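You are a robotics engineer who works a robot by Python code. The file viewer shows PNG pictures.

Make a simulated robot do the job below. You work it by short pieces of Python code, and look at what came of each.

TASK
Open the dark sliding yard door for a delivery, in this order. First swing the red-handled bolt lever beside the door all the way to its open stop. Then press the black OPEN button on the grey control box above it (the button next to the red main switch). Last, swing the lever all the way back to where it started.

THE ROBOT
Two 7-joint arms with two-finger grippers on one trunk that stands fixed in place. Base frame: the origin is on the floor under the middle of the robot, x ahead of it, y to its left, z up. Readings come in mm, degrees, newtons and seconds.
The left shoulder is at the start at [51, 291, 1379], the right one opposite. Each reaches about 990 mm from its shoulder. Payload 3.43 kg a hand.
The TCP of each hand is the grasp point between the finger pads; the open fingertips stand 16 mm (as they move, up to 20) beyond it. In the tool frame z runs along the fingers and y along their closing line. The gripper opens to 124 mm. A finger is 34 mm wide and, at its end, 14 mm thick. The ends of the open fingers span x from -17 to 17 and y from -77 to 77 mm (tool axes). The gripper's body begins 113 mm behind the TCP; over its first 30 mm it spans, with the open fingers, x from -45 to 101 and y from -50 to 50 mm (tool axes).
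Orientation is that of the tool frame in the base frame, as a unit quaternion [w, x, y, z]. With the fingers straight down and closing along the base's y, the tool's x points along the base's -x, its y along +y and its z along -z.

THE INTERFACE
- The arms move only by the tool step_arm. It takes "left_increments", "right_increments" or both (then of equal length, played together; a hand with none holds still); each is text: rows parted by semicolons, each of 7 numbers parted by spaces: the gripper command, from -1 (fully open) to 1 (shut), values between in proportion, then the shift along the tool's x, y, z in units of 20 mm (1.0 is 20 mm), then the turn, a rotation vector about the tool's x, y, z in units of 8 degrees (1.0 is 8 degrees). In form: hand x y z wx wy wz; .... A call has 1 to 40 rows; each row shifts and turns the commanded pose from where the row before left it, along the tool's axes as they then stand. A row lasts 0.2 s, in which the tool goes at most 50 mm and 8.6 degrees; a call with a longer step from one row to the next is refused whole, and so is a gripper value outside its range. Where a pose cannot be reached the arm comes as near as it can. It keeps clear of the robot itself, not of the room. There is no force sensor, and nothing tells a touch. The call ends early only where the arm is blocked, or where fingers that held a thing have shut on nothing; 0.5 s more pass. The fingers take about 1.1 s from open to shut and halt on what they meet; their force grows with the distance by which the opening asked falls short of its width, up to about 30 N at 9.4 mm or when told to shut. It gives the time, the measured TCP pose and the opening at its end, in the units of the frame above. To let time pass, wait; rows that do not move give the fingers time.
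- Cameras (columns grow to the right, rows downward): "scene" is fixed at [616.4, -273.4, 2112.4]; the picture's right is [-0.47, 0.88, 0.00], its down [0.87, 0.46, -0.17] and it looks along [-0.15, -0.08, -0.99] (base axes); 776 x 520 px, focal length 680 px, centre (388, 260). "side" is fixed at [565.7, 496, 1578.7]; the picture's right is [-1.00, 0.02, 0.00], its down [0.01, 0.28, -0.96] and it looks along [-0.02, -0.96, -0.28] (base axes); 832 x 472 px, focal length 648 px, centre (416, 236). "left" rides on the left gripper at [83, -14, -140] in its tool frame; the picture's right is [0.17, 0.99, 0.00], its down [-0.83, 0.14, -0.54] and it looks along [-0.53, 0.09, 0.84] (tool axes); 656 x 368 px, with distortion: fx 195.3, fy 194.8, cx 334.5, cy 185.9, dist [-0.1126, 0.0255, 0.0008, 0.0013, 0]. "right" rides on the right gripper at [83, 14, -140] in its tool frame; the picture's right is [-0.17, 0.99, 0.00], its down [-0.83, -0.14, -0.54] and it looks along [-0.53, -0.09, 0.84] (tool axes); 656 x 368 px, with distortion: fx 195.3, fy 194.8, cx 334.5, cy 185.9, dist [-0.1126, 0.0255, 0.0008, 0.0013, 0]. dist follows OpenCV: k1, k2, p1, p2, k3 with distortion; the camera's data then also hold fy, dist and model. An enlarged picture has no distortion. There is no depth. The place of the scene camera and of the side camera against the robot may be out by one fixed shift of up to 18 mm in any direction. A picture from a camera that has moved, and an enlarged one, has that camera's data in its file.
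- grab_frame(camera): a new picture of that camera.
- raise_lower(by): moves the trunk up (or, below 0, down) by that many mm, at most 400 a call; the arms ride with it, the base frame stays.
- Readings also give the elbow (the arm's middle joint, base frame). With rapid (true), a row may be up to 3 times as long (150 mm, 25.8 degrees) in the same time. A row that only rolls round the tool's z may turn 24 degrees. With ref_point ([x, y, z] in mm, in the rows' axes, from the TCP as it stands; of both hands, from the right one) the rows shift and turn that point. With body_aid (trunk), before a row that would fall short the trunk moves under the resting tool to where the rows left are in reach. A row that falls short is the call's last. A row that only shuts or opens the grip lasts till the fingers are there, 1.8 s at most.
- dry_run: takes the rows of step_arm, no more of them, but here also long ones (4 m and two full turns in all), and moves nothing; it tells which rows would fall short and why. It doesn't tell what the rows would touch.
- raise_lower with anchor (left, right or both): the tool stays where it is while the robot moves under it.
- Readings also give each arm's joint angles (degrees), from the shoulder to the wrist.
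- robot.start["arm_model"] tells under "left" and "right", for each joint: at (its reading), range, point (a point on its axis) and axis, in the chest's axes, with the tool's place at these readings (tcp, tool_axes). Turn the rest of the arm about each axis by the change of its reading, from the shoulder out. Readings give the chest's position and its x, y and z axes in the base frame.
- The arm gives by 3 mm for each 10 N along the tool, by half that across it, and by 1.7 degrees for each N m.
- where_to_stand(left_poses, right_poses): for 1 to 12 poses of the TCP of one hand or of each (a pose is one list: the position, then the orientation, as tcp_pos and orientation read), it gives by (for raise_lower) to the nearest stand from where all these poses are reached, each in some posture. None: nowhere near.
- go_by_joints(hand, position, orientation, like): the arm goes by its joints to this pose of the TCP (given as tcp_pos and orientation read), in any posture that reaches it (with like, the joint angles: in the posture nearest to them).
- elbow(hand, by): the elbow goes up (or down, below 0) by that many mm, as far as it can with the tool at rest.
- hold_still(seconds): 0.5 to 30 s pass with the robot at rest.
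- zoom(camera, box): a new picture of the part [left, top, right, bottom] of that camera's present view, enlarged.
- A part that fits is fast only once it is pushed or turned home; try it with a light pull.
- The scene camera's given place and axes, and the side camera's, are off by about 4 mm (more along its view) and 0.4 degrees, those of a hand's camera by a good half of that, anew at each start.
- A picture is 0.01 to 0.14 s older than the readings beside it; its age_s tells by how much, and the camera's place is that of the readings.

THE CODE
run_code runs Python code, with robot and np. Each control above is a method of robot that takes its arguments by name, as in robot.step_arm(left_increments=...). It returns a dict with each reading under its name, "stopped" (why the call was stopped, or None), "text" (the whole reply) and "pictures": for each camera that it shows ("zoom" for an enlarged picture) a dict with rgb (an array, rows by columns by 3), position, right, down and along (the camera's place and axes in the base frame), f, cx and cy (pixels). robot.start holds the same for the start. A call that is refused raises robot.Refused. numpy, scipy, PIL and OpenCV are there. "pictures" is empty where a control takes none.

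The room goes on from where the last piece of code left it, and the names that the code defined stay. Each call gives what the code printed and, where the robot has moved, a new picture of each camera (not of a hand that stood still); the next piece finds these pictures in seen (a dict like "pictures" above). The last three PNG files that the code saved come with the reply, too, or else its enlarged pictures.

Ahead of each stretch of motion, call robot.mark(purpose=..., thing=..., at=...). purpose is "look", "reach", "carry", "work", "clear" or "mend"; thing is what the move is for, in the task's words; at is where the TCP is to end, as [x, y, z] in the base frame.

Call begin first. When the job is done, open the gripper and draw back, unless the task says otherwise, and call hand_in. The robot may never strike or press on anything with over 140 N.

Request:
begin()

```text
The code runs in /workdir/runs/start0.
clock: 0.0
left_tcp_pos: [433.8, -13.5, 1429.1]
left_orientation: [0.0, -0.001, 1.0, -0.001]
left_width: 123.9
left_joint angles: [167.5, -5.2, -108.5, 77.6, -83.6, 61.6, 166.2]
left_elbow: [259.1, 224.0, 1696.4]
right_tcp_pos: [321.9, -398.4, 1375.9]
right_orientation: [0.0, 0.0, 1.0, 0.001]
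right_width: 124.3
right_joint angles: [24.1, 138.5, 27.2, 126.9, -75.2, 55.5, 145.0]
right_elbow: [54.5, -535.4, 1678.4]
trunk travel left (down, up): [-527.0, 64.0]
chest position: [31.5, -0.6, 1385.5]
chest axes: [[0.9449, 0.0, -0.3273], [0.0, 1.0, 0.0], [0.3273, 0.0, 0.9449]]
at 0 s; pictures: scene, right, left, side
```

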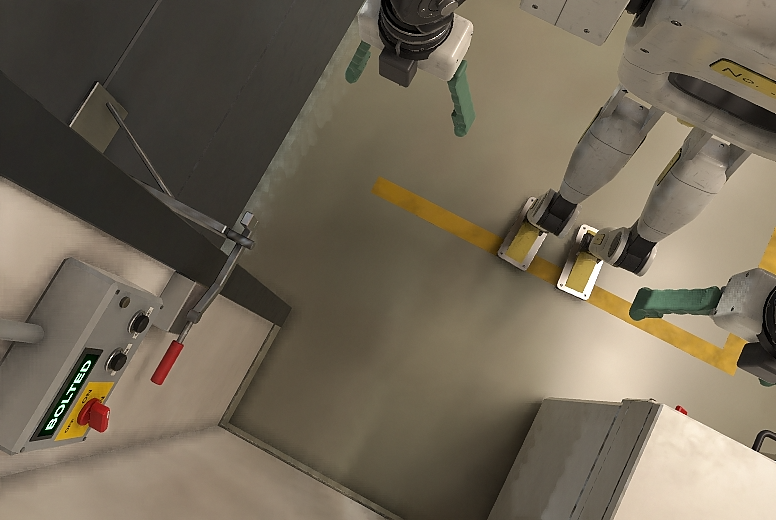

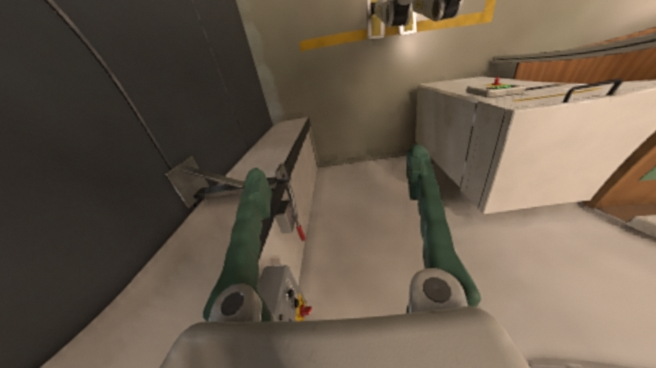

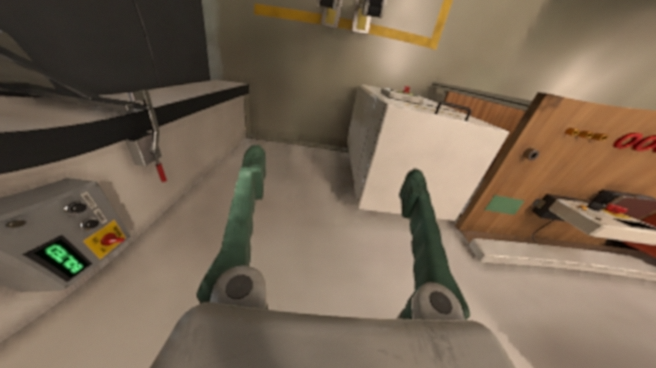

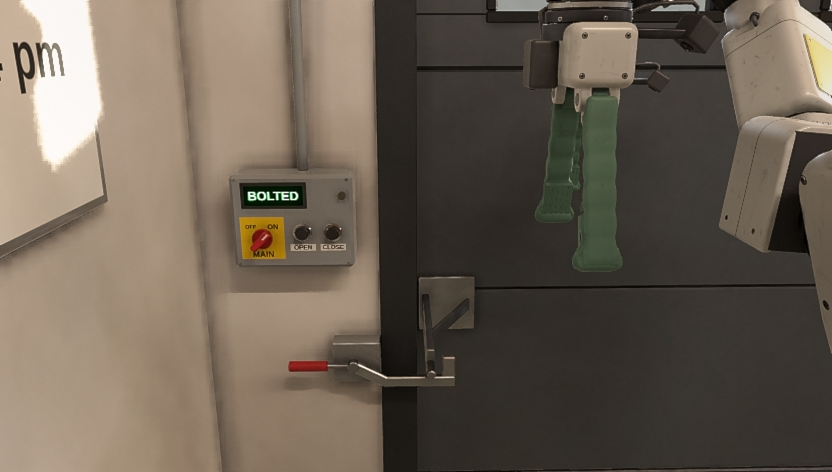

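```python
from PIL import Image
import json
print({k:v for k,v in robot.start.items() if k not in('pictures','text')})
def sv(r,n):
    p=r['pictures'].get('zoom') or list(r['pictures'].values())[0]
    Image.fromarray(p['rgb']).save(n); print(n,{k:v for k,v in p.items() if k!='rgb'},p['rgb'].shape); return p
z1=sv(robot.zoom(camera='side',box=[270,265,490,405]),'z1.png')
z2=sv(robot.zoom(camera='scene',box=[110,180,310,400]),'z2.png')
z3=sv(robot.zoom(camera='side',box=[220,160,370,275]),'z3.png')
```

```text
{'stopped': None, 'clock': 0.0, 'left_tcp_pos': [433.8, -13.5, 1429.1], 'left_orientation': [0.0, -0.001, 1.0, -0.001], 'left_width': 123.9, 'left_joint angles': [167.5, -5.2, -108.5, 77.6, -83.6, 61.6, 166.2], 'left_elbow': [259.1, 224.0, 1696.4], 'right_tcp_pos': [321.9, -398.4, 1375.9], 'right_orientation': [0.0, 0.0, 1.0, 0.001], 'right_width': 124.3, 'right_joint angles': [24.1, 138.5, 27.2, 126.9, -75.2, 55.5, 145.0], 'right_elbow': [54.5, -535.4, 1678.4], 'trunk travel left (down, up)': [-527.0, 64.0], 'chest position': [31.5, -0.6, 1385.5], 'chest axes': [[0.9449, 0.0, -0.3273], [0.0, 1.0, 0.0], [0.3273, 0.0, 0.9449]], 'arm_model': {'left': {'at': [167.47, -5.18, -108.49, 77.6, -83.65, 61.55, 166.17], 'range': [[-66.0, 170.0], [-23.0, 147.0], [-147.0, 147.0], [2.0, 144.0], [-84.0, 84.0], [-115.0, 115.0], [-172.0, 172.0]], 'point': [[20.0, 216.0, 0.0], [20.0, 291.0, 0.0], [44.9, 280.5, 112.2], [112.5, 225.9, 369.2], [208.1, -29.4, 417.2], [285.4, -12.6, 403.6], [303.4, -12.6, 351.6]], 'axis': [[0.0, -1.0, 0.0], [-0.9762, 0.0, 0.2169], [-0.216, 0.0903, -0.9722], [0.932, 0.3158, -0.1778], [-0.1485, -0.1146, -0.9822], [-0.2254, 0.971, -0.0792], [-0.3281, 0.0009, 0.9446]], 'slides': [False, False, False, False, False, False, False], 'tcp': [365.8, -12.8, 172.1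], 'tool_axes': [[-0.9446, 0.0, -0.3281], [0.0003, 1.0, -0.0009], [0.3281, -0.0009, -0.9446]]}, 'right': {'at': [24.11, 138.5, 27.18, 126.86, -75.2, 55.53, 144.99], 'range': [[-66.0, 170.0], [-23.0, 147.0], [-147.0, 147.0], [2.0, 144.0], [-84.0, 84.0], [-115.0, 115.0], [-172.0, 172.0]], 'point': [[20.0, -216.1, 0.0], [20.0, -291.0, 0.0], [-15.3, -367.5, 78.9], [-75.6, -534.9, 283.6], [131.6, -360.8, 341.4], [197.7, -398.8, 316.2], [215.8, -398.8, 264.3]], 'axis': [[0.0, -1.0, 0.0], [-0.9128, 0.0, -0.4084], [-0.3059, -0.6626, 0.6837], [-0.6577, 0.6663, 0.3514], [0.1682, -0.3248, 0.9307], [0.5418, 0.8192, 0.188], [0.3275, 0.0002, -0.9449]], 'slides': [False, False, False, False, False, False, False], 'tcp': [278.0, -398.7, 84.7], 'tool_axes': [[-0.9449, -0.0003, -0.3275], [-0.0003, 1.0, 0.0001], [0.3275, 0.0002, -0.9449]]}}}
z1.png {'position': array([ 565.7,  496. , 1578.7]), 'right': array([-0.9997,  0.0227,  0.    ]), 'down': array([ 0.0063,  0.2776, -0.9607]), 'along': array([-0.0218, -0.9604, -0.2776]), 'f': 2186.1, 'cx': 537.4, 'cy': -97.8, 'age_s': 0.082} (472, 832, 3)
z2.png {'position': array([ 616.4, -273.4, 2112.4]), 'right': array([-0.47  ,  0.8827,  0.    ]), 'down': array([ 0.8697,  0.4631, -0.1711]), 'along': array([-0.151 , -0.0804, -0.9853]), 'f': 1606.9, 'cx': 808.7, 'cy': 189.1, 'age_s': 0.068} (520, 776, 3)
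z3.png {'position': array([ 565.7,  496. , 1578.7]), 'right': array([-0.9997,  0.0227,  0.    ]), 'down': array([ 0.0063,  0.2776, -0.9607]), 'along': array([-0.0218, -0.9604, -0.2776]), 'f': 2661.3, 'cx': 912.6, 'cy': 311.9, 'age_s': 0.082} (472, 832, 3)
at 0 s; pictures: z1.png, z2.png, z3.png
```

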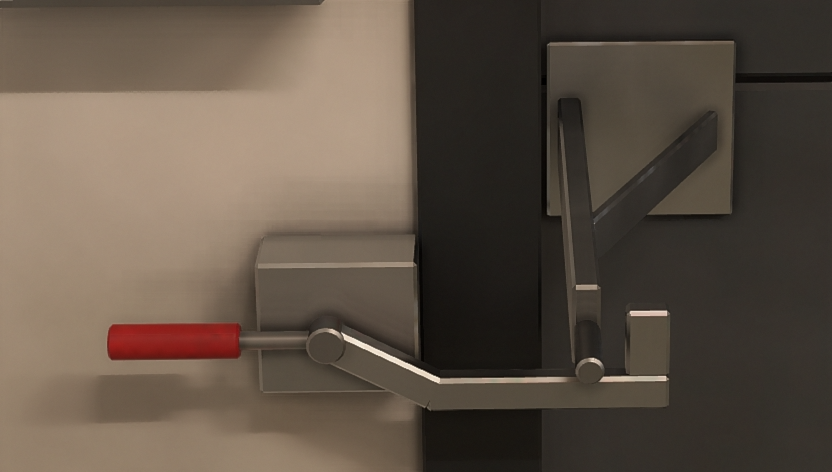

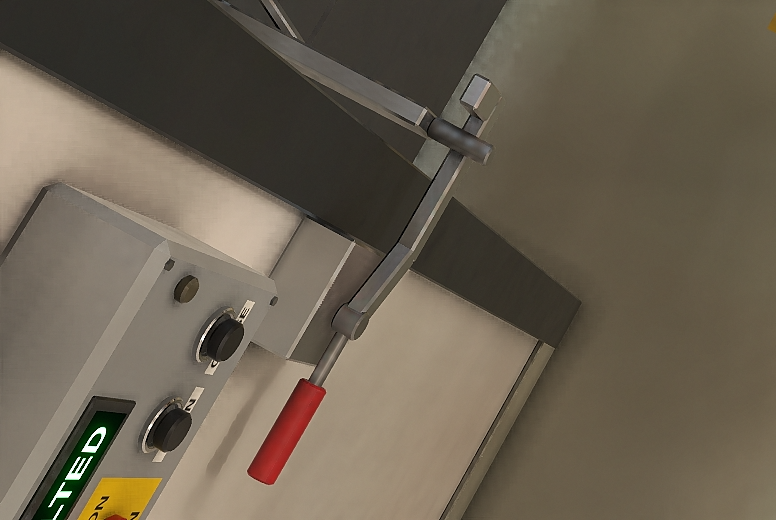

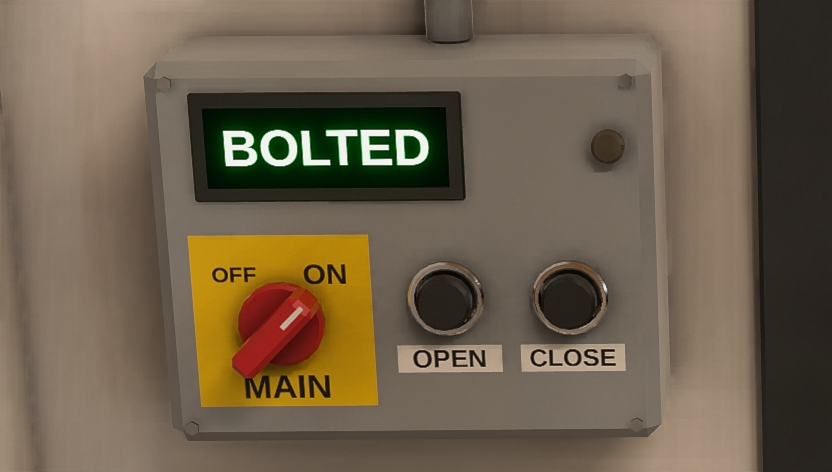

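```python
import cv2
from scipy.spatial.transform import Rotation as Rot
np.set_printoptions(precision=2,suppress=True)
def ray(p,u,v):
    if 'dist' in p and p['dist'] is not None:
        K=np.array([[p['f'],0,p['cx']],[0,p.get('fy',p['f']),p['cy']],[0,0,1]])
        x,y=cv2.undistortPointsIter(np.array([[[u,v]]],float),K,np.array(p['dist'],float),None,None,(3,100,1e-9))[0,0]
    else: x,y=(u-p['cx'])/p['f'],(v-p['cy'])/p['f']
    d=np.array(p['along'])+x*np.array(p['right'])+y*np.array(p['down'])
    return np.array(p['position'],float),d/np.linalg.norm(d)
def tri(*obs):
    A=np.zeros((3,3));b=np.zeros(3);R=[ray(*o) for o in obs]
    for o,d in R:
        M=np.eye(3)-np.outer(d,d);A+=M;b+=M@o
    X=np.linalg.solve(A,b)
    return X,np.array([np.linalg.norm(np.cross(X-o,d)) for o,d in R])
def proj(p,X):
    d=np.array(X)-p['position'];x=d@p['right']/(d@p['along']);y=d@p['down']/(d@p['along'])
    if 'dist' in p and p['dist'] is not None:
        k1,k2,p1,p2,k3=p['dist'];r=x*x+y*y;c=1+k1*r+k2*r*r+k3*r**3
        x,y=x*c+2*p1*x*y+p2*(r+2*x*x),y*c+p1*(r+2*y*y)+2*p2*x*y
    return np.array([p['cx']+p['f']*x,p['cy']+p.get('fy',p['f'])*y])
print('pivot face',tri((z1,325,346),(z2,361,325)))
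print('handle tip',tri((z1,108,342),(z2,261,477)))
print('handle root',tri((z1,241,341),(z2,313,385)))
print('pin end',tri((z1,590,370),(z2,489,155)))
print('hook top',tri((z1,649,309),(z2,477,93)))
print('open',tri((z3,443,301),(z2,175,430)))
print('close',tri((z3,568,300),(z2,228,340)))
print('lamp',tri((z3,607,146),(z2,187,289)))
print('screw TR',tri((z3,626,81),(z2,170,265)))
print('screw BR',tri((z3,637,424),(z2,274,301)))
z4=sv(robot.zoom(camera='right',box=[220,150,340,260]),'z4.png')
z5=sv(robot.zoom(camera='left',box=[90,80,210,200]),'z5.png')
z6=sv(robot.zoom(camera='left',box=[10,170,150,290]),'z6.png')
```

```text
pivot face (array([ 666.39, -589.86, 1012.4 ]), array([8.88, 8.88]))
handle tip (array([ 786.06, -596.99, 1013.03]), array([8.87, 8.87]))
handle root (array([ 715.07, -598.11, 1011.98]), array([10.7, 10.7]))
pin end (array([ 521.72, -573.63, 1004.12]), array([8.91, 8.91]))
hook top (array([ 489.  , -596.04, 1028.76]), array([9.55, 9.55]))
open (array([ 744.51, -570.8 , 1276.98]), array([7.98, 7.98]))
close (array([ 692.53, -570.94, 1276.71]), array([7.76, 7.76]))
lamp (array([ 674.73, -578.63, 1340.3 ]), array([7.5, 7.5]))
screw TR (array([ 666.46, -581.05, 1366.94]), array([7.64, 7.64]))
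screw BR (array([ 667.  , -580.2 , 1218.93]), array([8.5, 8.5]))
z4.png {'position': array([ 240. , -385.3, 1513.3]), 'right': array([ 0.16,  0.99, -0.  ]), 'down': array([ 0.83, -0.14,  0.54]), 'along': array([ 0.53, -0.09, -0.84]), 'f': 626.1, 'cx': 513.6, 'cy': 121.1, 'age_s': 0.042} (373, 656, 3)
z5.png {'position': array([ 350.7,  -26.8, 1568.2]), 'right': array([-0.17,  0.99, -0.  ]), 'down': array([0.83, 0.14, 0.54]), 'along': array([ 0.53,  0.09, -0.84]), 'f': 528.5, 'cx': 885.4, 'cy': 330.2, 'age_s': 0.029} (373, 656, 3)
z6.png {'position': array([ 350.7,  -26.8, 1568.2]), 'right': array([-0.17,  0.99, -0.  ]), 'down': array([0.83, 0.14, 0.54]), 'along': array([ 0.53,  0.09, -0.84]), 'f': 531.1, 'cx': 1093.9, 'cy': 50.6, 'age_s': 0.029} (373, 656, 3)
at 0 s; pictures: z4.png, z5.png, z6.png
```

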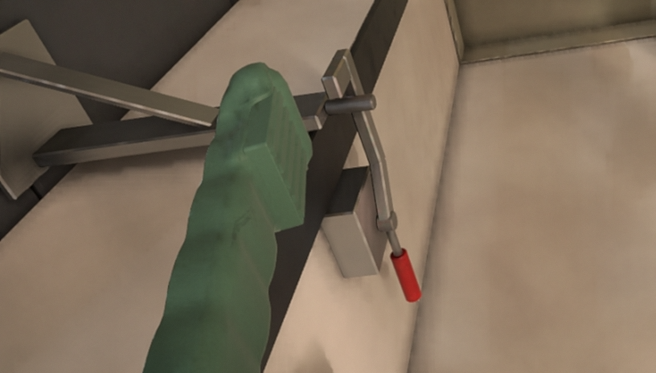

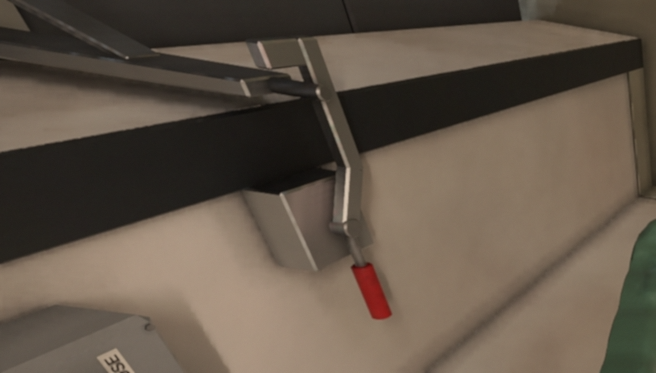

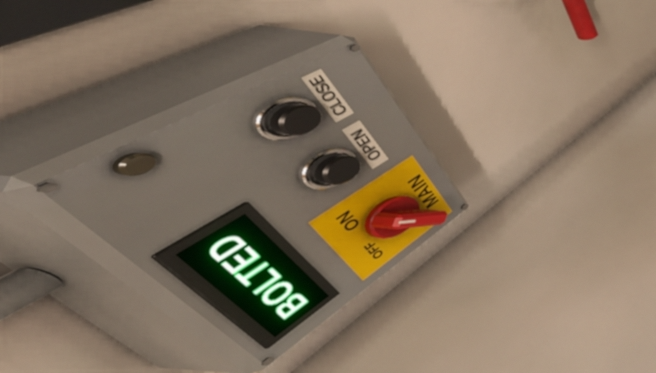

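```python
from scipy.optimize import least_squares
z7=sv(robot.zoom(camera='right',box=[245,255,335,330]),'z7.png')
z8=sv(robot.zoom(camera='side',box=[500,150,660,290]),'z8.png')
z9=sv(robot.zoom(camera='scene',box=[320,10,500,150]),'z9.png')
print('tip',tri((z4,415,298),(z5,382,315)))
print('root',tri((z4,400,255),(z5,362,266)))
print('piv',tri((z4,393,221),(z5,354,228)))
print('pin',tri((z4,374,101),(z5,320,92)))
```

```text
z7.png {'position': array([ 240. , -385.3, 1513.3]), 'right': array([ 0.16,  0.99, -0.  ]), 'down': array([ 0.83, -0.14,  0.54]), 'along': array([ 0.53, -0.09, -0.84]), 'f': 839.9, 'cx': 536.6, 'cy': -302.2, 'age_s': 0.042} (373, 656, 3)
z8.png {'position': array([ 565.7,  496. , 1578.7]), 'right': array([-1.  ,  0.02,  0.  ]), 'down': array([ 0.01,  0.28, -0.96]), 'along': array([-0.02, -0.96, -0.28]), 'f': 2186.1, 'cx': -136.9, 'cy': 289.9, 'age_s': 0.082} (472, 832, 3)
z9.png {'position': array([ 616.4, -273.4, 2112.4]), 'right': array([-0.47,  0.88,  0.  ]), 'down': array([ 0.87,  0.46, -0.17]), 'along': array([-0.15, -0.08, -0.99]), 'f': 2525.2, 'cx': 306.3, 'cy': 928.6, 'age_s': 0.068} (520, 776, 3)
tip (array([ 795.24, -598.3 ,  997.2 ]), array([0.39, 0.39]))
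root (array([ 725.63, -598.45,  996.33]), array([1.32, 1.32]))
piv (array([ 677.98, -594.22,  992.27]), array([1.25, 1.25]))
pin (array([ 525.93, -571.13,  994.62]), array([2.68, 2.68]))
at 0 s; pictures: z7.png, z8.png, z9.png
```

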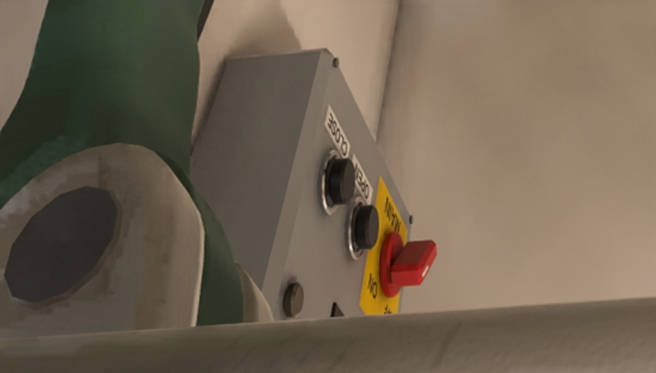

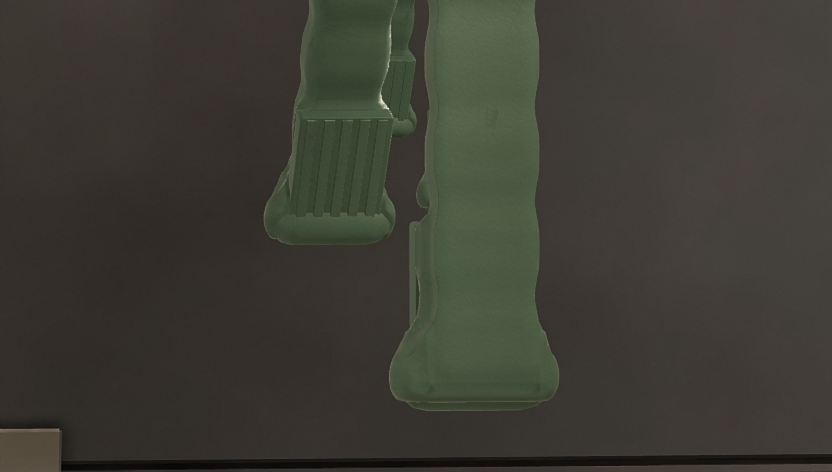

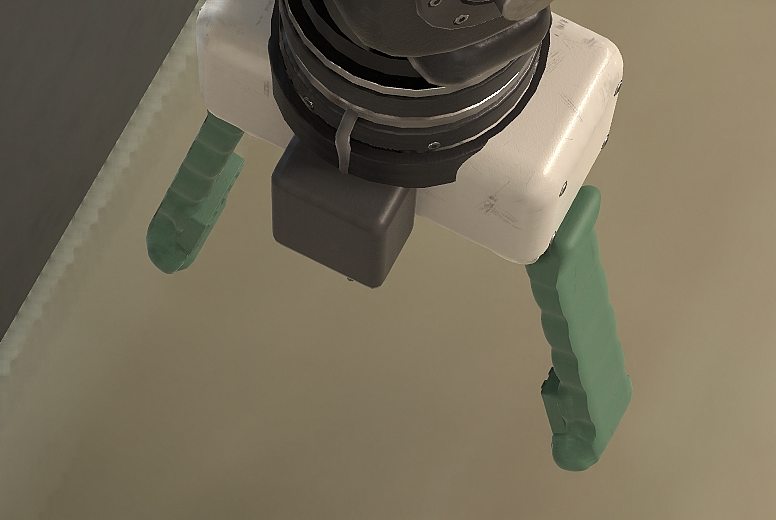

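```python
obs={'tip':[('side',z1,108,342),('scene',z2,261,477),('right',z4,415,298),('left',z5,382,315)],
'root':[('side',z1,240,341),('scene',z2,313,385),('right',z4,400,255),('left',z5,362,266)],
'piv':[('side',z1,325,346),('scene',z2,361,326),('right',z4,393,221),('left',z5,354,228)],
'pin':[('side',z1,590,370),('scene',z2,489,155),('right',z4,374,101),('left',z5,320,92)],
'open':[('side',z3,443,303),('scene',z2,175,430),('left',z6,345,168),('right',z7,372,227)],
'close':[('side',z3,568,302),('scene',z2,228,340),('left',z6,305,118),('right',z7,347,181)],
'lamp':[('side',z3,607,146),('scene',z2,187,289),('left',z6,140,163),('right',z7,297,300)],
'sTR':[('side',z3,626,81),('scene',z2,170,265),('left',z6,47,187)],
'sBR':[('side',z3,637,424),('scene',z2,274,301),('left',z6,353,47),('right',z7,336,63)],
'sBL':[('side',z3,191,428),('left',z6,464,207),('right',z7,411,219)],
'sTL':[('side',z3,163,84),('left',z6,267,361)],
'blkTL':[('side',z1,257,265),('scene',z2,289,359),('left',z5,316,270),('right',z4,379,273)],
'blkTR':[('side',z1,415,264),('scene',z2,354,241),('left',z5,281,194),('right',z4,354,212)],
}
known={'lf1':([433.8,-13.5+69.5,1429.1-16],[('side',z8,476,405)]),'lf2':([433.8,-13.5-69.5,1429.1-16],[('side',z8,329,240)]),
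 'rf1':([321.9+15,-398.4+69.5,1375.9-10],[('scene',z9,574,455)]),'rf2':([321.9+15,-398.4-69.5,1375.9-10],[('scene',z9,166,256)])}
def adj(p,c):
    q=dict(p);B=np.array([p['right'],p['down'],p['along']]).T
    q['position']=p['position']+B@c[:3];B2=B@Rot.from_rotvec(np.radians(c[3:])).as_matrix()
    q['right'],q['down'],q['along']=B2.T;return q
cams=['side','scene','right','left']
def ba(obs,known={}):
    names=list(obs);x0=np.r_[np.zeros(24),np.concatenate([tri(*[o[1:] for o in obs[n]])[0] for n in names])]
    def res(x):
        C={c:x[6*i:6*i+6] for i,c in enumerate(cams)};r=[]
        for c in cams:
            s=(9,.35) if c in('side','scene') else (2,.22)
            r+=list(C[c][:3]/s[0])+list(C[c][3:]/s[1])
        for i,n in enumerate(names):
            X=x[24+3*i:27+3*i]
            for c,p,u,v in obs[n]:
                o,d=ray(adj(p,C[c]),u,v);s=max(.5,1.2*np.linalg.norm(X-o)/p['f'])
                r+=list(np.cross(X-o,d)/s)
        for n,(X,os) in known.items():
            for c,p,u,v in os:
                o,d=ray(adj(p,C[c]),u,v);r+=list(np.cross(np.array(X)-o,d)/(2 if c=='side' else 3))
        return np.array(r)
    s=least_squares(res,x0);cov=np.linalg.inv(s.jac.T@s.jac);sd=np.sqrt(np.diag(cov))
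    print('cost',s.cost)
    C={c:s.x[6*i:6*i+6] for i,c in enumerate(cams)};print(C)
    P={n:s.x[24+3*i:27+3*i] for i,n in enumerate(names)}
    for i,n in enumerate(names):print(n,P[n],sd[24+3*i:27+3*i])
    return C,P
C,P=ba(obs,known)
def onplane(p,u,v,ax,val):
    o,d=ray(p,u,v);return o+d*(val-o[ax])/d[ax]
print('blk wall corner',onplane(adj(z2,C['scene']),303,216,2,P['blkTR'][2]))
print('box wall corner',onplane(adj(z2,C['scene']),50,185,2,P['sTR'][2]+7))
print('handle dia',onplane(adj(z1,C['side']),170,324,1,P['tip'][1]),onplane(adj(z1,C['side']),170,359,1,P['tip'][1]))
print('btn',onplane(adj(z3,C['side']),416,303,1,P['open'][1]),onplane(adj(z3,C['side']),471,303,1,P['open'][1]))
print('main',tri((adj(z3,C['side']),292,318),(adj(z6,C['left']),405,222),(adj(z7,C['right']),425,272)))
```

```text
cost 17.01295778728089
{'side': array([-7.75,  9.23, -4.02, -0.17, -0.36,  0.17]), 'scene': array([ 2.15,  7.83,  8.68,  0.36, -0.01,  0.18]), 'right': array([-0.37,  0.73,  0.43, -0.06,  0.03, -0.11]), 'left': array([-0.14, -0.4 , -0.54, -0.08,  0.01,  0.21])}
tip [ 794.55 -597.29  997.92] [3.61 3.61 4.5 ]
root [ 723.1  -597.78  997.51] [3.17 3.48 4.44]
piv [ 674.25 -590.38  997.26] [2.88 3.35 4.38]
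pin [ 528.25 -573.58  989.65] [2.18 3.08 4.35]
open [ 752.52 -569.9  1263.28] [3.01 2.88 2.62]
close [ 700.26 -569.99 1263.18] [2.71 2.78 2.56]
lamp [ 682.27 -577.07 1328.31] [2.59 2.72 2.27]
sTR [ 673.88 -579.67 1355.17] [2.54 2.79 2.24]
sBR [ 674.39 -580.02 1205.88] [2.62 2.86 2.87]
sBL [ 864.91 -581.42 1205.49] [3.78 3.37 3.1 ]
sTL [ 864.14 -580.53 1355.3 ] [3.88 5.03 2.59]
blkTL [ 712.44 -610.   1036.97] [3.07 3.45 4.15]
blkTR [ 624.87 -612.08 1035.7 ] [2.59 3.33 4.11]
blk wall corner [ 626.61 -651.08 1035.7 ]
box wall corner [ 667.63 -646.44 1362.17]
handle dia [ 760.28 -597.29 1008.32] [ 761.39 -597.29  986.83]
btn [ 763.77 -569.9  1263.51] [ 740.86 -569.9  1263.29]
main (array([ 812.08, -551.53, 1263.59]), array([0.83, 0.82, 0.1 ]))
at 0 s; pictures: none, as the robot has not moved
```

```python
def q2R(q): return Rot.from_quat([q[1],q[2],q[3],q[0]]).as_matrix()
def R2q(R):
    q=Rot.from_matrix(R).as_quat();return [float(q[3]),float(q[0]),float(q[1]),float(q[2])]
def rv(ax,deg): return Rot.from_rotvec(np.radians(deg)*np.array(ax,float)).as_matrix()
PIV=np.array([674.3,-597.5,997.4])
def Rg(sign,tilt):
    z=np.array([0,-1.,0]);y=np.array([0,0,1.])*sign;R=np.array([np.cross(y,z),y,z]).T
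    return rv([0,0,1],tilt)@R
def lever(a,sign,tilt,r=90):
    L=rv([0,-1,0],a);return PIV+L@np.array([r,0,0]),L@Rg(sign,tilt)
def pl(p,R): return [float(v) for v in p]+R2q(R)
for sign in(1,-1):
  for tilt in(0,15,30):
    ps=[pl(*lever(a,sign,tilt)) for a in(0,30,60,90)]
    p,R=lever(0,sign,tilt);ps.append(pl(p-80*R[:,2],R))
    r1=robot.where_to_stand(right_poses=ps)
    ps.append(pl(P['open']+[0,10,0],lever(90,sign,0)[1]))
    r=robot.where_to_stand(right_poses=ps)
    print(sign,tilt,r1['text'],'|',r['text'])
```

```text
1 0 by: -400.0 | by: -300.0
1 15 by: -300.0 | by: -300.0
1 30 by: -300.0 | by: -300.0
-1 0 by: -400.0 | by: -300.0
-1 15 by: -300.0 | by: -300.0
-1 30 by: -400.0 | by: -200.0
at 0 s; pictures: scene, side
```

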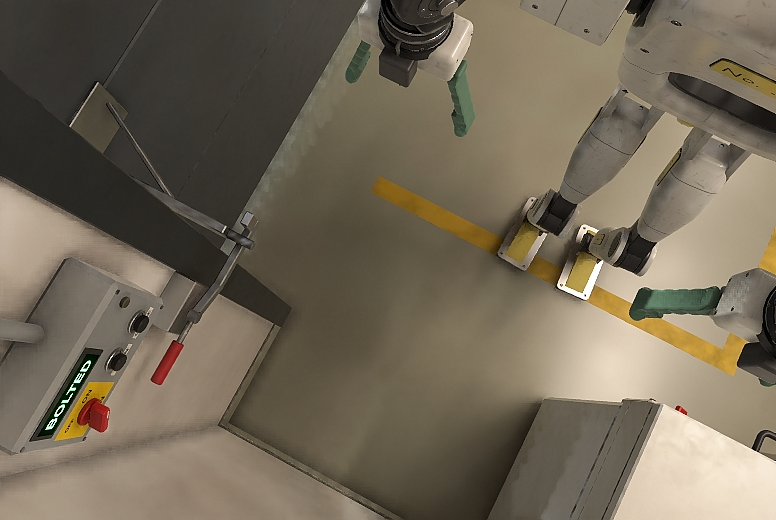

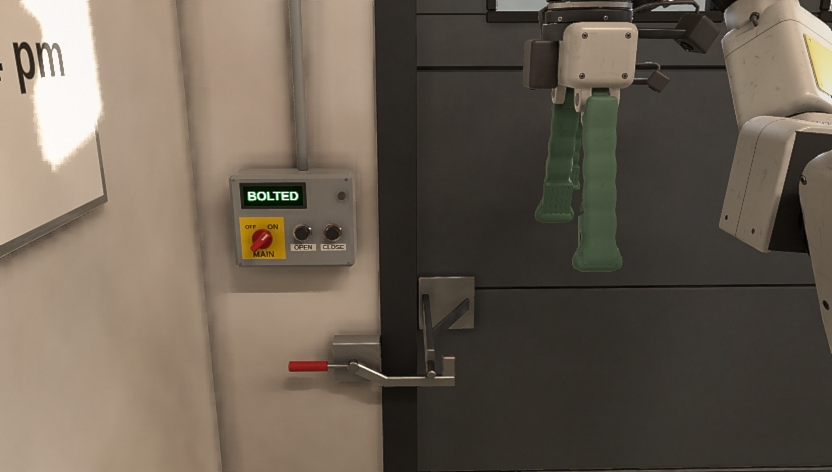

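```python
AM=robot.start['arm_model']
def fk(q,chest,hand='right',pts=False):
    m=AM[hand];R=np.eye(3);t=np.zeros(3);out=[]
    for i in range(7):
        p=np.array(m['point'][i]);a=np.array(m['axis'][i]);a=a/np.linalg.norm(a)
        out.append(R@p+t)
        Ri=cv2.Rodrigues(a*np.radians(q[i]-m['at'][i]))[0];t=t+R@(p-Ri@p);R=R@Ri
    cp,cR=chest
    T=cp+cR@(R@np.array(m['tcp'])+t);Ro=cR@R@np.array(m['tool_axes']).T
    return (T,Ro,[cp+cR@o for o in out]) if pts else (T,Ro)
def chest_of(s): return np.array(s['chest position']),np.array(s['chest axes']).T
S=robot.start;ch0=chest_of(S)
print(fk(S['right_joint angles'],ch0,pts=True))
def ik(p,R,chest,q0,hand='right',w=.02):
    rg=np.array(AM[hand]['range']);q0=np.clip(q0,rg[:,0]+.01,rg[:,1]-.01)
    def f(q):
        T,Ro=fk(q,chest,hand);return np.r_[T-p,5*np.degrees(Rot.from_matrix(R.T@Ro).as_rotvec()),w*(q-q0)]
    s=least_squares(f,q0,bounds=(rg[:,0],rg[:,1]),max_nfev=60);return s.x,np.linalg.norm(s.fun[:6])
ch=(ch0[0]+[0,0,-300],ch0[1])
rng=np.random.default_rng(0);rg=np.array(AM['right']['range'])
for sign in(1,-1):
  for tilt in (0,20):
    print('sign',sign,'tilt',tilt);sol=[]
    for k in range(16):
        q,e=ik(*lever(0,sign,tilt),ch,rng.uniform(rg[:,0],rg[:,1]));sol.append((e,q))
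    for e,q in sorted(sol,key=lambda t:t[0])[:7]: print(round(e,1),q.round(),fk(q,ch,pts=True)[2][3].round())
```

```text
(array([ 321.84, -399.31, 1374.39]), array([[-1., -0.,  0.],
       [-0.,  1., -0.],
       [-0., -0., -1.]]), [array([  50.4 , -216.7 , 1378.95]), array([  50.4 , -291.6 , 1378.95]), array([  42.88, -368.1 , 1465.06]), array([  52.93, -535.49, 1678.22]), array([ 267.52, -361.26, 1664.87]), array([ 321.73, -399.24, 1619.41]), array([ 321.85, -399.28, 1564.45])])
sign 1 tilt 0
0.0 [102. -10. 102.  31. -31.  67. -20.] [ 431. -256. 1027.]
0.0 [ 107.    6.  -93.    2.  -43.  -85. -134.] [ 436. -297. 1063.]
0.0 [ 103.   22.  -86.   36.  -17. -104. -159.] [ 418. -406. 1043.]
0.0 [ 102.   22.  -95.   36.   17. -104.  172.] [ 416. -406. 1031.]
0.0 [ 102.   22.  -95.   36.   17. -104.  172.] [ 416. -406. 1031.]
0.0 [101.  -6. 103.  22. -42.  70. -30.] [ 431. -283. 1016.]
0.0 [ 101.   19.  -97.   30.   31. -102.  160.] [ 420. -389. 1022.]
sign 1 tilt 20
0.0 [114. -23. 121.  68. -32.  22. -16.] [ 415. -166. 1096.]
0.0 [ 105.   40. -101.   70.   21. -101.  172.] [ 365. -514. 1050.]
0.0 [ 102.   38.  -82.   67.  -38. -101. -143.] [ 370. -506. 1044.]
0.0 [ 100.   29. -104.   50.   84.  -96.  116.] [ 397. -450. 1015.]
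0.1 [ 105.   40. -100.   70.   21. -101.  172.] [ 365. -514. 1050.]
0.1 [114. -23. 121.  68. -32.  22. -16.] [ 415. -167. 1096.]
7.0 [ 122.   12. -147.   47.  -84.  -41.  -69.] [ 426. -356. 1140.]
sign -1 tilt 0
0.0 [ 102.   22.  -93.   37.   12. -104.   -3.] [ 415. -409. 1033.]
0.0 [ 103.   22.  -85.   35.  -19. -104.   22.] [ 418. -404. 1044.]
0.0 [102. -10. 102.  30. -31.  67. 160.] [ 431. -257. 1027.]
0.0 [103. -12.  97.  36. -17.  66. 172.] [ 430. -241. 1033.]
0.0 [102.  -8. 103.  26. -37.  68. 155.] [ 432. -269. 1022.]
0.0 [103. -12.  97.  36. -17.  66. 172.] [ 430. -241. 1033.]
0.0 [103. -12.  97.  36. -17.  66. 172.] [ 430. -241. 1033.]
sign -1 tilt 20
0.0 [119. -19. 134.  66. -43.  17. 155.] [ 420. -186. 1119.]
0.0 [ 80.  12. -31.  50.  84. -35. -99.] [ 395. -356.  918.]
0.0 [ 102.   34.  -78.   60.  -63. -101.   59.] [ 385. -482. 1047.]
0.0 [ 104.   41.  -94.   71.    0. -100.    8.] [ 362. -518. 1048.]
0.0 [  77.    2.   -4.   55.   74.  -11. -111.] [ 394. -301.  903.]
0.0 [114. -23. 121.  68. -32.  22. 164.] [ 415. -166. 1096.]
0.0 [114. -23. 121.  68. -32.  22. 164.] [ 415. -167. 1096.]
at 0 s; pictures: none, as the robot has not moved
```

```python
pp=robot.start['pictures']
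sc=adj(pp['scene'],C['scene']);sd=adj(pp['side'],C['side'])
print({k:v for k,v in pp['right'].items() if k!='rgb'})
print('cab top',tri((sc,662,404),(pp['left'],388,103),(pp['right'],513,110)))
print('cab floor',tri((sc,545,399),(pp['left'],360,86),(pp['right'],420,84)))
print('cab top far',tri((pp['left'],360,209),(pp['right'],484,212)))
print('door plate TR',tri((sd,474,277),(sc,97,82)))
def cur(s,hand='right'): return np.array(s[hand+'_tcp_pos'],float),q2R(s[hand+'_orientation'])
def rows(p0,R0,poses,grip):
    out=[]
    for i,(p,R) in enumerate(poses):
        g=grip[i] if hasattr(grip,'__len__') else grip
        d=R0.T@(p-p0)/20;w=np.degrees(Rot.from_matrix(R0.T@R).as_rotvec())/8
        out.append(' '.join('%.5f'%v for v in [g,*d,*w]));p0,R0=p,R
    return '; '.join(out)
def line(p0,R0,p1,R1,n,ease=True):
    w=Rot.from_matrix(R0.T@R1).as_rotvec();o=[]
    for i in range(1,n+1):
        t=i/n
        if ease:t=.5*t+.5*(t*t*(3-2*t))
        o.append((p0+(p1-p0)*t,R0@Rot.from_rotvec(w*t).as_matrix()))
    return o
p0,R0=cur(S)
for sign in(1,-1):
  for tilt in (10,20):
    p,R=lever(0,sign,tilt);up=np.array([0,0,300.])
    ps=[(p-80*R[:,2]+up,R),(p+up,R)]+[(lever(a,sign,tilt)[0]+up,lever(a,sign,tilt)[1]) for a in range(10,101,10)]
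    print(sign,tilt,robot.dry_run(right_increments=rows(p0,R0,ps,-1))['text'])
```

```text
{'position': array([ 240. , -385.3, 1513.3]), 'right': array([ 0.16,  0.99, -0.  ]), 'down': array([ 0.83, -0.14,  0.54]), 'along': array([ 0.53, -0.09, -0.84]), 'f': 195.3, 'cx': 334.5, 'cy': 185.9, 'fy': 194.8, 'dist': array([-0.11,  0.03,  0.  ,  0.  ,  0.  ]), 'model': 'radial', 'age_s': 0.042}
cab top (array([430.42, 163.77, 900.76]), array([3.56, 4.98, 2.09]))
cab floor (array([441.28, 169.96,  51.78]), array([ 8.97,  4.45, 13.04]))
cab top far (array([874.36, 174.71, 896.28]), array([2.34, 2.34]))
door plate TR (array([ 415.46, -919.14, 1054.75]), array([0.34, 0.34]))
1 10 right hand would fall short: row 1, 2, 3, 4, 5, 6, 7, 8, 9, 10, 11, 12 (row 1: joint 5, 7 at its end (1 is at the shoulder); short by 373.0 mm and 143.0 degrees; another posture of the arm reaches the last pose; with body_aid the robot looks for a place from which the rows are in reach)
1 20 right hand would fall short: row 1, 2, 3, 4, 5, 6, 7, 8, 9, 10, 11, 12 (row 1: joint 7 at its end (1 is at the shoulder); short by 358.0 mm and 135.0 degrees; another posture of the arm reaches the last pose; with body_aid the robot looks for a place from which the rows are in reach)
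-1 10 right hand would fall short: row 1, 2, 3, 4, 5, 6, 7, 8, 9, 10, 11, 12 (row 1: joint 2, 5 at its end (1 is at the shoulder); short by 360.0 mm and 73.0 degrees; another posture of the arm reaches the last pose; with body_aid the robot looks for a place from which the rows are in reach)
-1 20 right hand would fall short: row 1, 2, 3, 4, 5, 6, 7, 8, 9, 10, 11, 12 (row 1: joint 2, 5 at its end (1 is at the shoulder); short by 339.0 mm and 71.0 degrees; another posture of the arm reaches the last pose; with body_aid the robot looks for a place from which the rows are in reach)
at 0 s; pictures: scene, side
```

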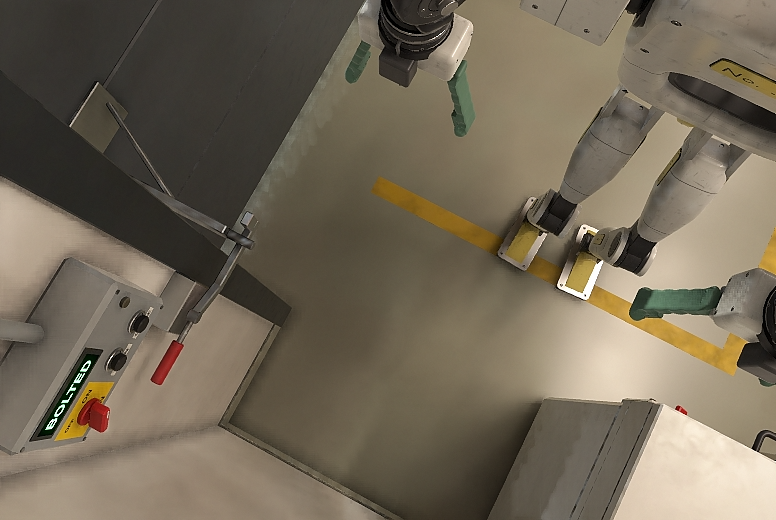

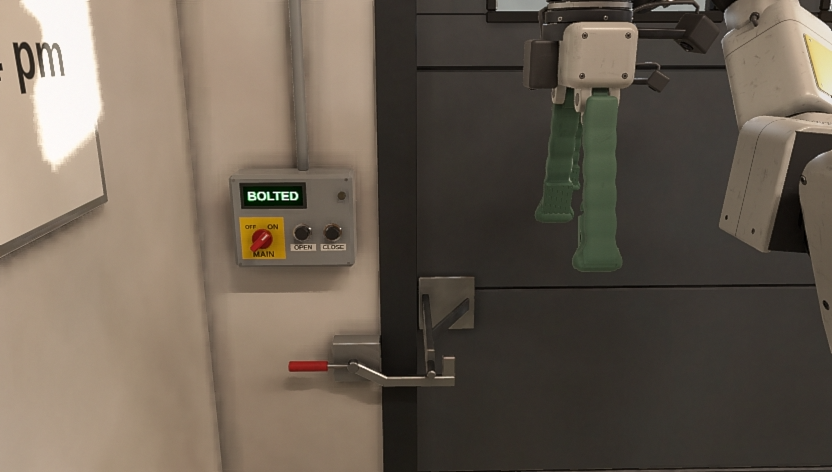

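```python
qs=np.array(S['right_joint angles'])
def ikm(p,R,chest,q0,hand='right'):
    rg=np.array(AM[hand]['range']);q0=np.clip(q0,rg[:,0]+.01,rg[:,1]-.01)
    def f(q):
        T,Ro=fk(q,chest,hand);m=np.minimum(q-rg[:,0],rg[:,1]-q)
        return np.r_[T-p,5*np.degrees(Rot.from_matrix(R.T@Ro).as_rotvec()),.01*(q-q0),.05*np.maximum(0,30-m)]
    s=least_squares(f,q0,bounds=(rg[:,0],rg[:,1]),max_nfev=150);return s.x,np.linalg.norm(s.fun[:6])
for tilt in (0,10,20):
    q=np.array([102,-10,102,31,-31,67,-20.]);print('tilt',tilt)
    p,R=lever(0,1,tilt)
    for nm,(pp_,RR) in [('pre150',(p-150*R[:,2],R)),('pre80',(p-80*R[:,2],R))]+[(a,lever(a,1,tilt)) for a in(0,30,60,90,110)]+[('btn',(P['open']+[0,15,0],rv([0,0,1],tilt)@lever(90,1,0)[1]))]:
        q,e=ikm(pp_,RR,ch,q);print(nm,round(e,1),q.round(),fk(q,ch,pts=True)[2][3].round())
        if nm=='pre150' and tilt==20:qt=q.copy()
for t in np.linspace(0,1,11):
    T,Ro,pts=fk(qs+(qt-qs)*t,ch,pts=True);print(round(t,1),T.round(),Ro[:,2],pts[3].round(),pts[5].round())
```

```text
tilt 0
pre150 0.0 [ 99. -17.  93.  21. -38.  85. -27.] [ 421. -208. 1012.]
pre80 0.0 [100. -13. 100.  23. -43.  76. -31.] [ 427. -238. 1013.]
0 0.0 [101.  -7. 103.  25. -38.  68. -27.] [ 431. -273. 1020.]
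30 0.0 [106.  -8. 113.  26. -55.  62. -14.] [ 434. -267. 1045.]
60 0.0 [117. -16. 126.  50. -55.  46.  18.] [ 426. -208. 1114.]
90 0.0 [125. -23. 129.  69. -48.  38.  58.] [ 406. -164. 1159.]
110 0.0 [130. -23. 139.  78. -54.  31.  78.] [ 397. -161. 1188.]
btn 0.0 [123. -11.  98.  26. -30.  73.  50.] [ 425. -247. 1163.]
tilt 10
pre150 4.4 [113. -23. 147.  41. -78.  34. -53.] [ 412. -157. 1076.]
pre80 0.0 [114. -23. 133.  53. -57.  38. -35.] [ 414. -163. 1087.]
0 0.0 [111. -16. 125.  50. -46.  38. -30.] [ 428. -209. 1073.]
30 0.0 [113. -17. 125.  52. -51.  36.  -4.] [ 426. -204. 1086.]
60 0.0 [116. -19. 125.  58. -55.  34.  25.] [ 422. -189. 1103.]
90 0.0 [118. -22. 126.  67. -56.  35.  57.] [ 414. -169. 1116.]
110 0.0 [120. -23. 130.  71. -60.  35.  77.] [ 411. -164. 1128.]
btn 0.0 [133. -19. 124.  47. -44.  45.  39.] [ 398. -191. 1213.]
tilt 20
pre150 55.1 [114. -23. 147.  47. -73.  28. -46.] [ 412. -157. 1081.]
pre80 11.8 [123. -23. 147.  69. -56.  16. -30.] [ 407. -157. 1141.]
0 0.0 [117. -21. 127.  67. -37.  20. -20.] [ 417. -175. 1107.]
30 0.0 [115. -21. 126.  66. -47.  20.   5.] [ 419. -178. 1095.]
60 0.0 [112. -21. 123.  64. -57.  25.  30.] [ 420. -181. 1082.]
90 0.0 [110. -21. 119.  63. -61.  35.  57.] [ 420. -179. 1066.]
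110 0.0 [108. -22. 116.  64. -62.  43.  76.] [ 419. -177. 1059.]
btn 0.0 [143. -23. 133.  66. -36.  26.  45.] [ 365. -163. 1262.]
0.0 [ 322. -399. 1074.] [ 0. -0. -1.] [  53. -535. 1378.] [ 322. -399. 1319.]
0.1 [ 363. -368. 1187.] [ 0.4   0.33 -0.86] [  21. -606. 1301.] [ 266. -448. 1398.]
0.2 [ 339. -382. 1324.] [ 0.64  0.61 -0.46] [  18. -654. 1208.] [ 182. -532. 1437.]
0.3 [ 258. -455. 1429.] [0.65 0.76 0.07] [  47. -676. 1111.] [  98. -640. 1413.]
0.4 [ 158. -577. 1458.] [0.43 0.7  0.57] [ 107. -670. 1026.] [  53. -750. 1319.]
0.5 [  95. -719. 1396.] [0.07 0.45 0.89] [ 188. -634.  965.] [  78. -829. 1178.]
0.6 [ 114. -836. 1266.] [-0.27  0.05  0.96] [ 276. -571.  936.] [ 180. -849. 1031.]
0.7 [ 228. -885. 1118.] [-0.45 -0.38  0.8 ] [ 356. -484.  942.] [ 339. -792.  921.]
0.8 [ 411. -840. 1005.] [-0.41 -0.75  0.52] [ 412. -380.  976.] [ 511. -656.  877.]
0.9 [ 606. -693.  963.] [-0.15 -0.96  0.24] [ 432. -268. 1027.] [ 644. -458.  905.]
1.0 [ 751. -467.  991.] [ 0.22 -0.97  0.05] [ 412. -157. 1081.] [ 696. -228.  980.]
at 0 s; pictures: none, as the robot has not moved
```

```python
robot.mark(purpose='reach',thing='red-handled bolt lever',at=[322,-398,1076])
S=robot.raise_lower(by=-300);print(S['text'])
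```

```text
clock: 4.2
left_tcp_pos: [494.4, -12.5, 1001.9]
left_orientation: [-0.16, 0.001, 0.987, -0.002]
left_width: 123.9
left_joint angles: [169.0, -4.7, -107.7, 78.6, -83.5, 61.3, 167.0]
left_elbow: [419.8, 227.4, 1313.3]
right_tcp_pos: [322.4, -397.6, 1076.4]
right_orientation: [0.0, 0.0, 1.0, 0.0]
right_width: 124.3
right_joint angles: [56.1, 135.4, 26.9, 135.7, -78.9, 61.5, 146.7]
right_elbow: [64.3, -546.2, 1357.1]
trunk travel left (down, up): [-227.0, 364.0]
chest position: [103.2, 1.2, 1088.7]
chest axes: [[0.7756, 0.0, -0.6312], [0.0, 1.0, 0.0], [0.6312, 0.0, 0.7756]]
the left hand was carried 61.0 mm aside
at 4 s; pictures: scene, right, left, side
```

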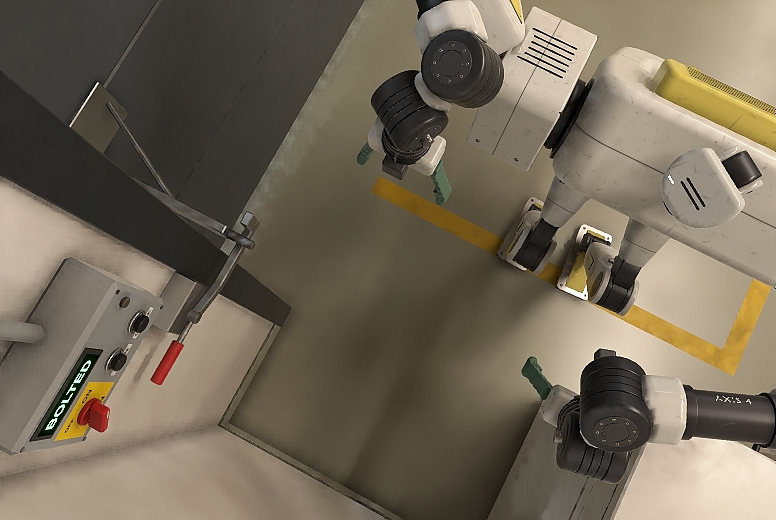

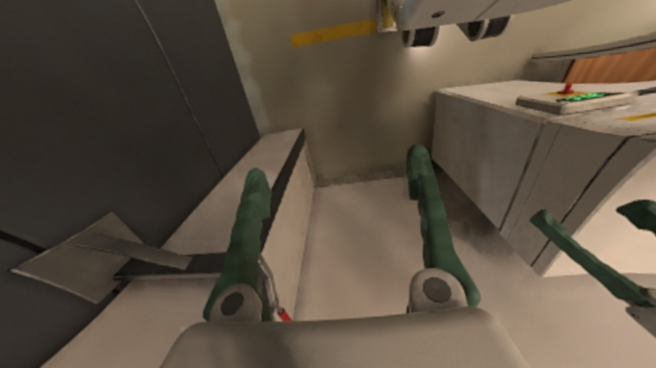

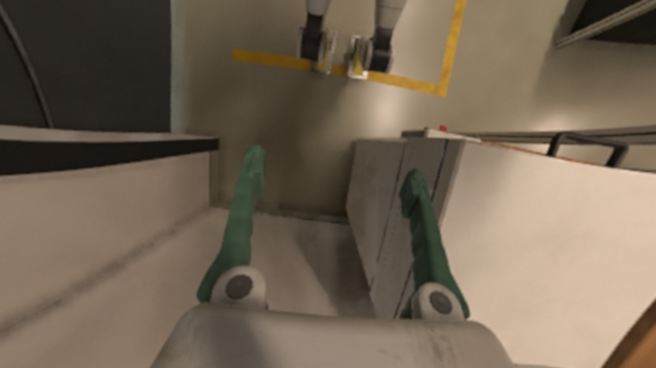

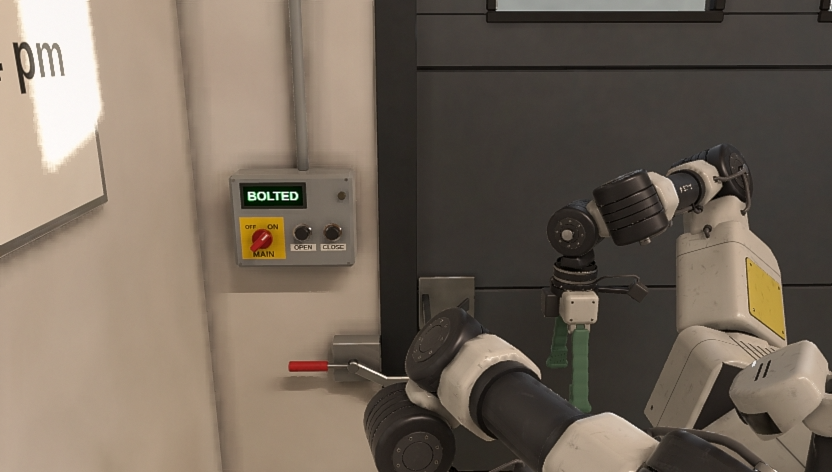

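```python
ch=chest_of(S);qs=np.array(S['right_joint angles']);print(fk(qs,ch)[0])
def fam(p,R,n=40):
    sol=[]
    for k in range(n):
        q,e=ik(p,R,ch,rng.uniform(rg[:,0],rg[:,1]),w=.005)
        if e<.5 and all(np.abs(q-s).max()>15 for s in sol): sol.append(q)
    return sorted(sol,key=lambda q:q[2])
for a in (0,45,90):
  for tilt in (0,12):
    print('a',a,'tilt',tilt)
    for q in fam(*lever(a,1,tilt)): print(q.round(),fk(q,ch,pts=True)[2][3].round())
```

```text
[ 321.84 -397.24 1075.49]
a 0 tilt 0
[107.  -6.  16.  42.  84.  16.  70.] [ 486. -257.  963.]
[109. -17.  46.  56.  58.  39.  49.] [ 479. -198.  971.]
[113. -23.  62.  63.  38.  46.  34.] [ 475. -168.  989.]
[134. -18. 131.  58. -55.  40. -33.] [ 492. -192. 1090.]
a 0 tilt 12
[ 130.   44. -108.   80.   25. -115.  172.] [ 418. -533. 1068.]
[ 119.   45.  -83.   81.  -14. -114. -163.] [ 410. -539. 1029.]
[ 93.   2.  -6.  66.  84. -10.  61.] [ 449. -298.  877.]
[ 94. -11.  18.  72.  67.   8.  51.] [ 448. -228.  884.]
[100. -23.  43.  78.  43.  22.  36.] [ 448. -160.  922.]
[ -50.  136.   72.   80.   25. -115.  172.] [ 418. -533. 1068.]
[ -59.  135.   93.   81.   -8. -114. -167.] [ 410. -540. 1036.]
[ -64.  136.  104.   80.  -25. -115. -156.] [ 411. -535. 1018.]
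[145. -18. 147.  75. -56.  16. -28.] [ 482. -186. 1154.]
a 45 tilt 0
[106.  -8.  15.  59.  81.  15.  99.] [ 481. -242.  952.]
[112. -23.  49.  71.  49.  37.  78.] [ 472. -162.  988.]
[148. -16. 147.  66. -66.  28.   3.] [ 482. -198. 1169.]
a 45 tilt 12
[ 94.   3.  -7.  71.  84.  -3. 100.] [ 450. -305.  879.]
[93. -6.  9. 75. 71.  9. 94.] [ 448. -253.  878.]
[ 98. -21.  35.  81.  45.  24.  78.] [ 446. -169.  910.]
[145. -23. 138.  79. -57.  19.  18.] [ 474. -159. 1151.]
a 90 tilt 0
[100. -14.  19.  84.  73.  16. 125.] [ 461. -206.  917.]
[157. -23. 146.  87. -57.  24.  60.] [ 450. -156. 1222.]
a 90 tilt 12
[ 91.   0.  -2.  80.  84.   8. 137.] [ 443. -289.  866.]
[ 93. -14.  20.  86.  61.  23. 127.] [ 439. -205.  877.]
[ 96. -23.  35.  89.  44.  30. 119.] [ 437. -156.  903.]
[149. -23. 143.  85. -66.  21.  62.] [ 468. -157. 1172.]
at 4 s; pictures: none, as the robot has not moved
```

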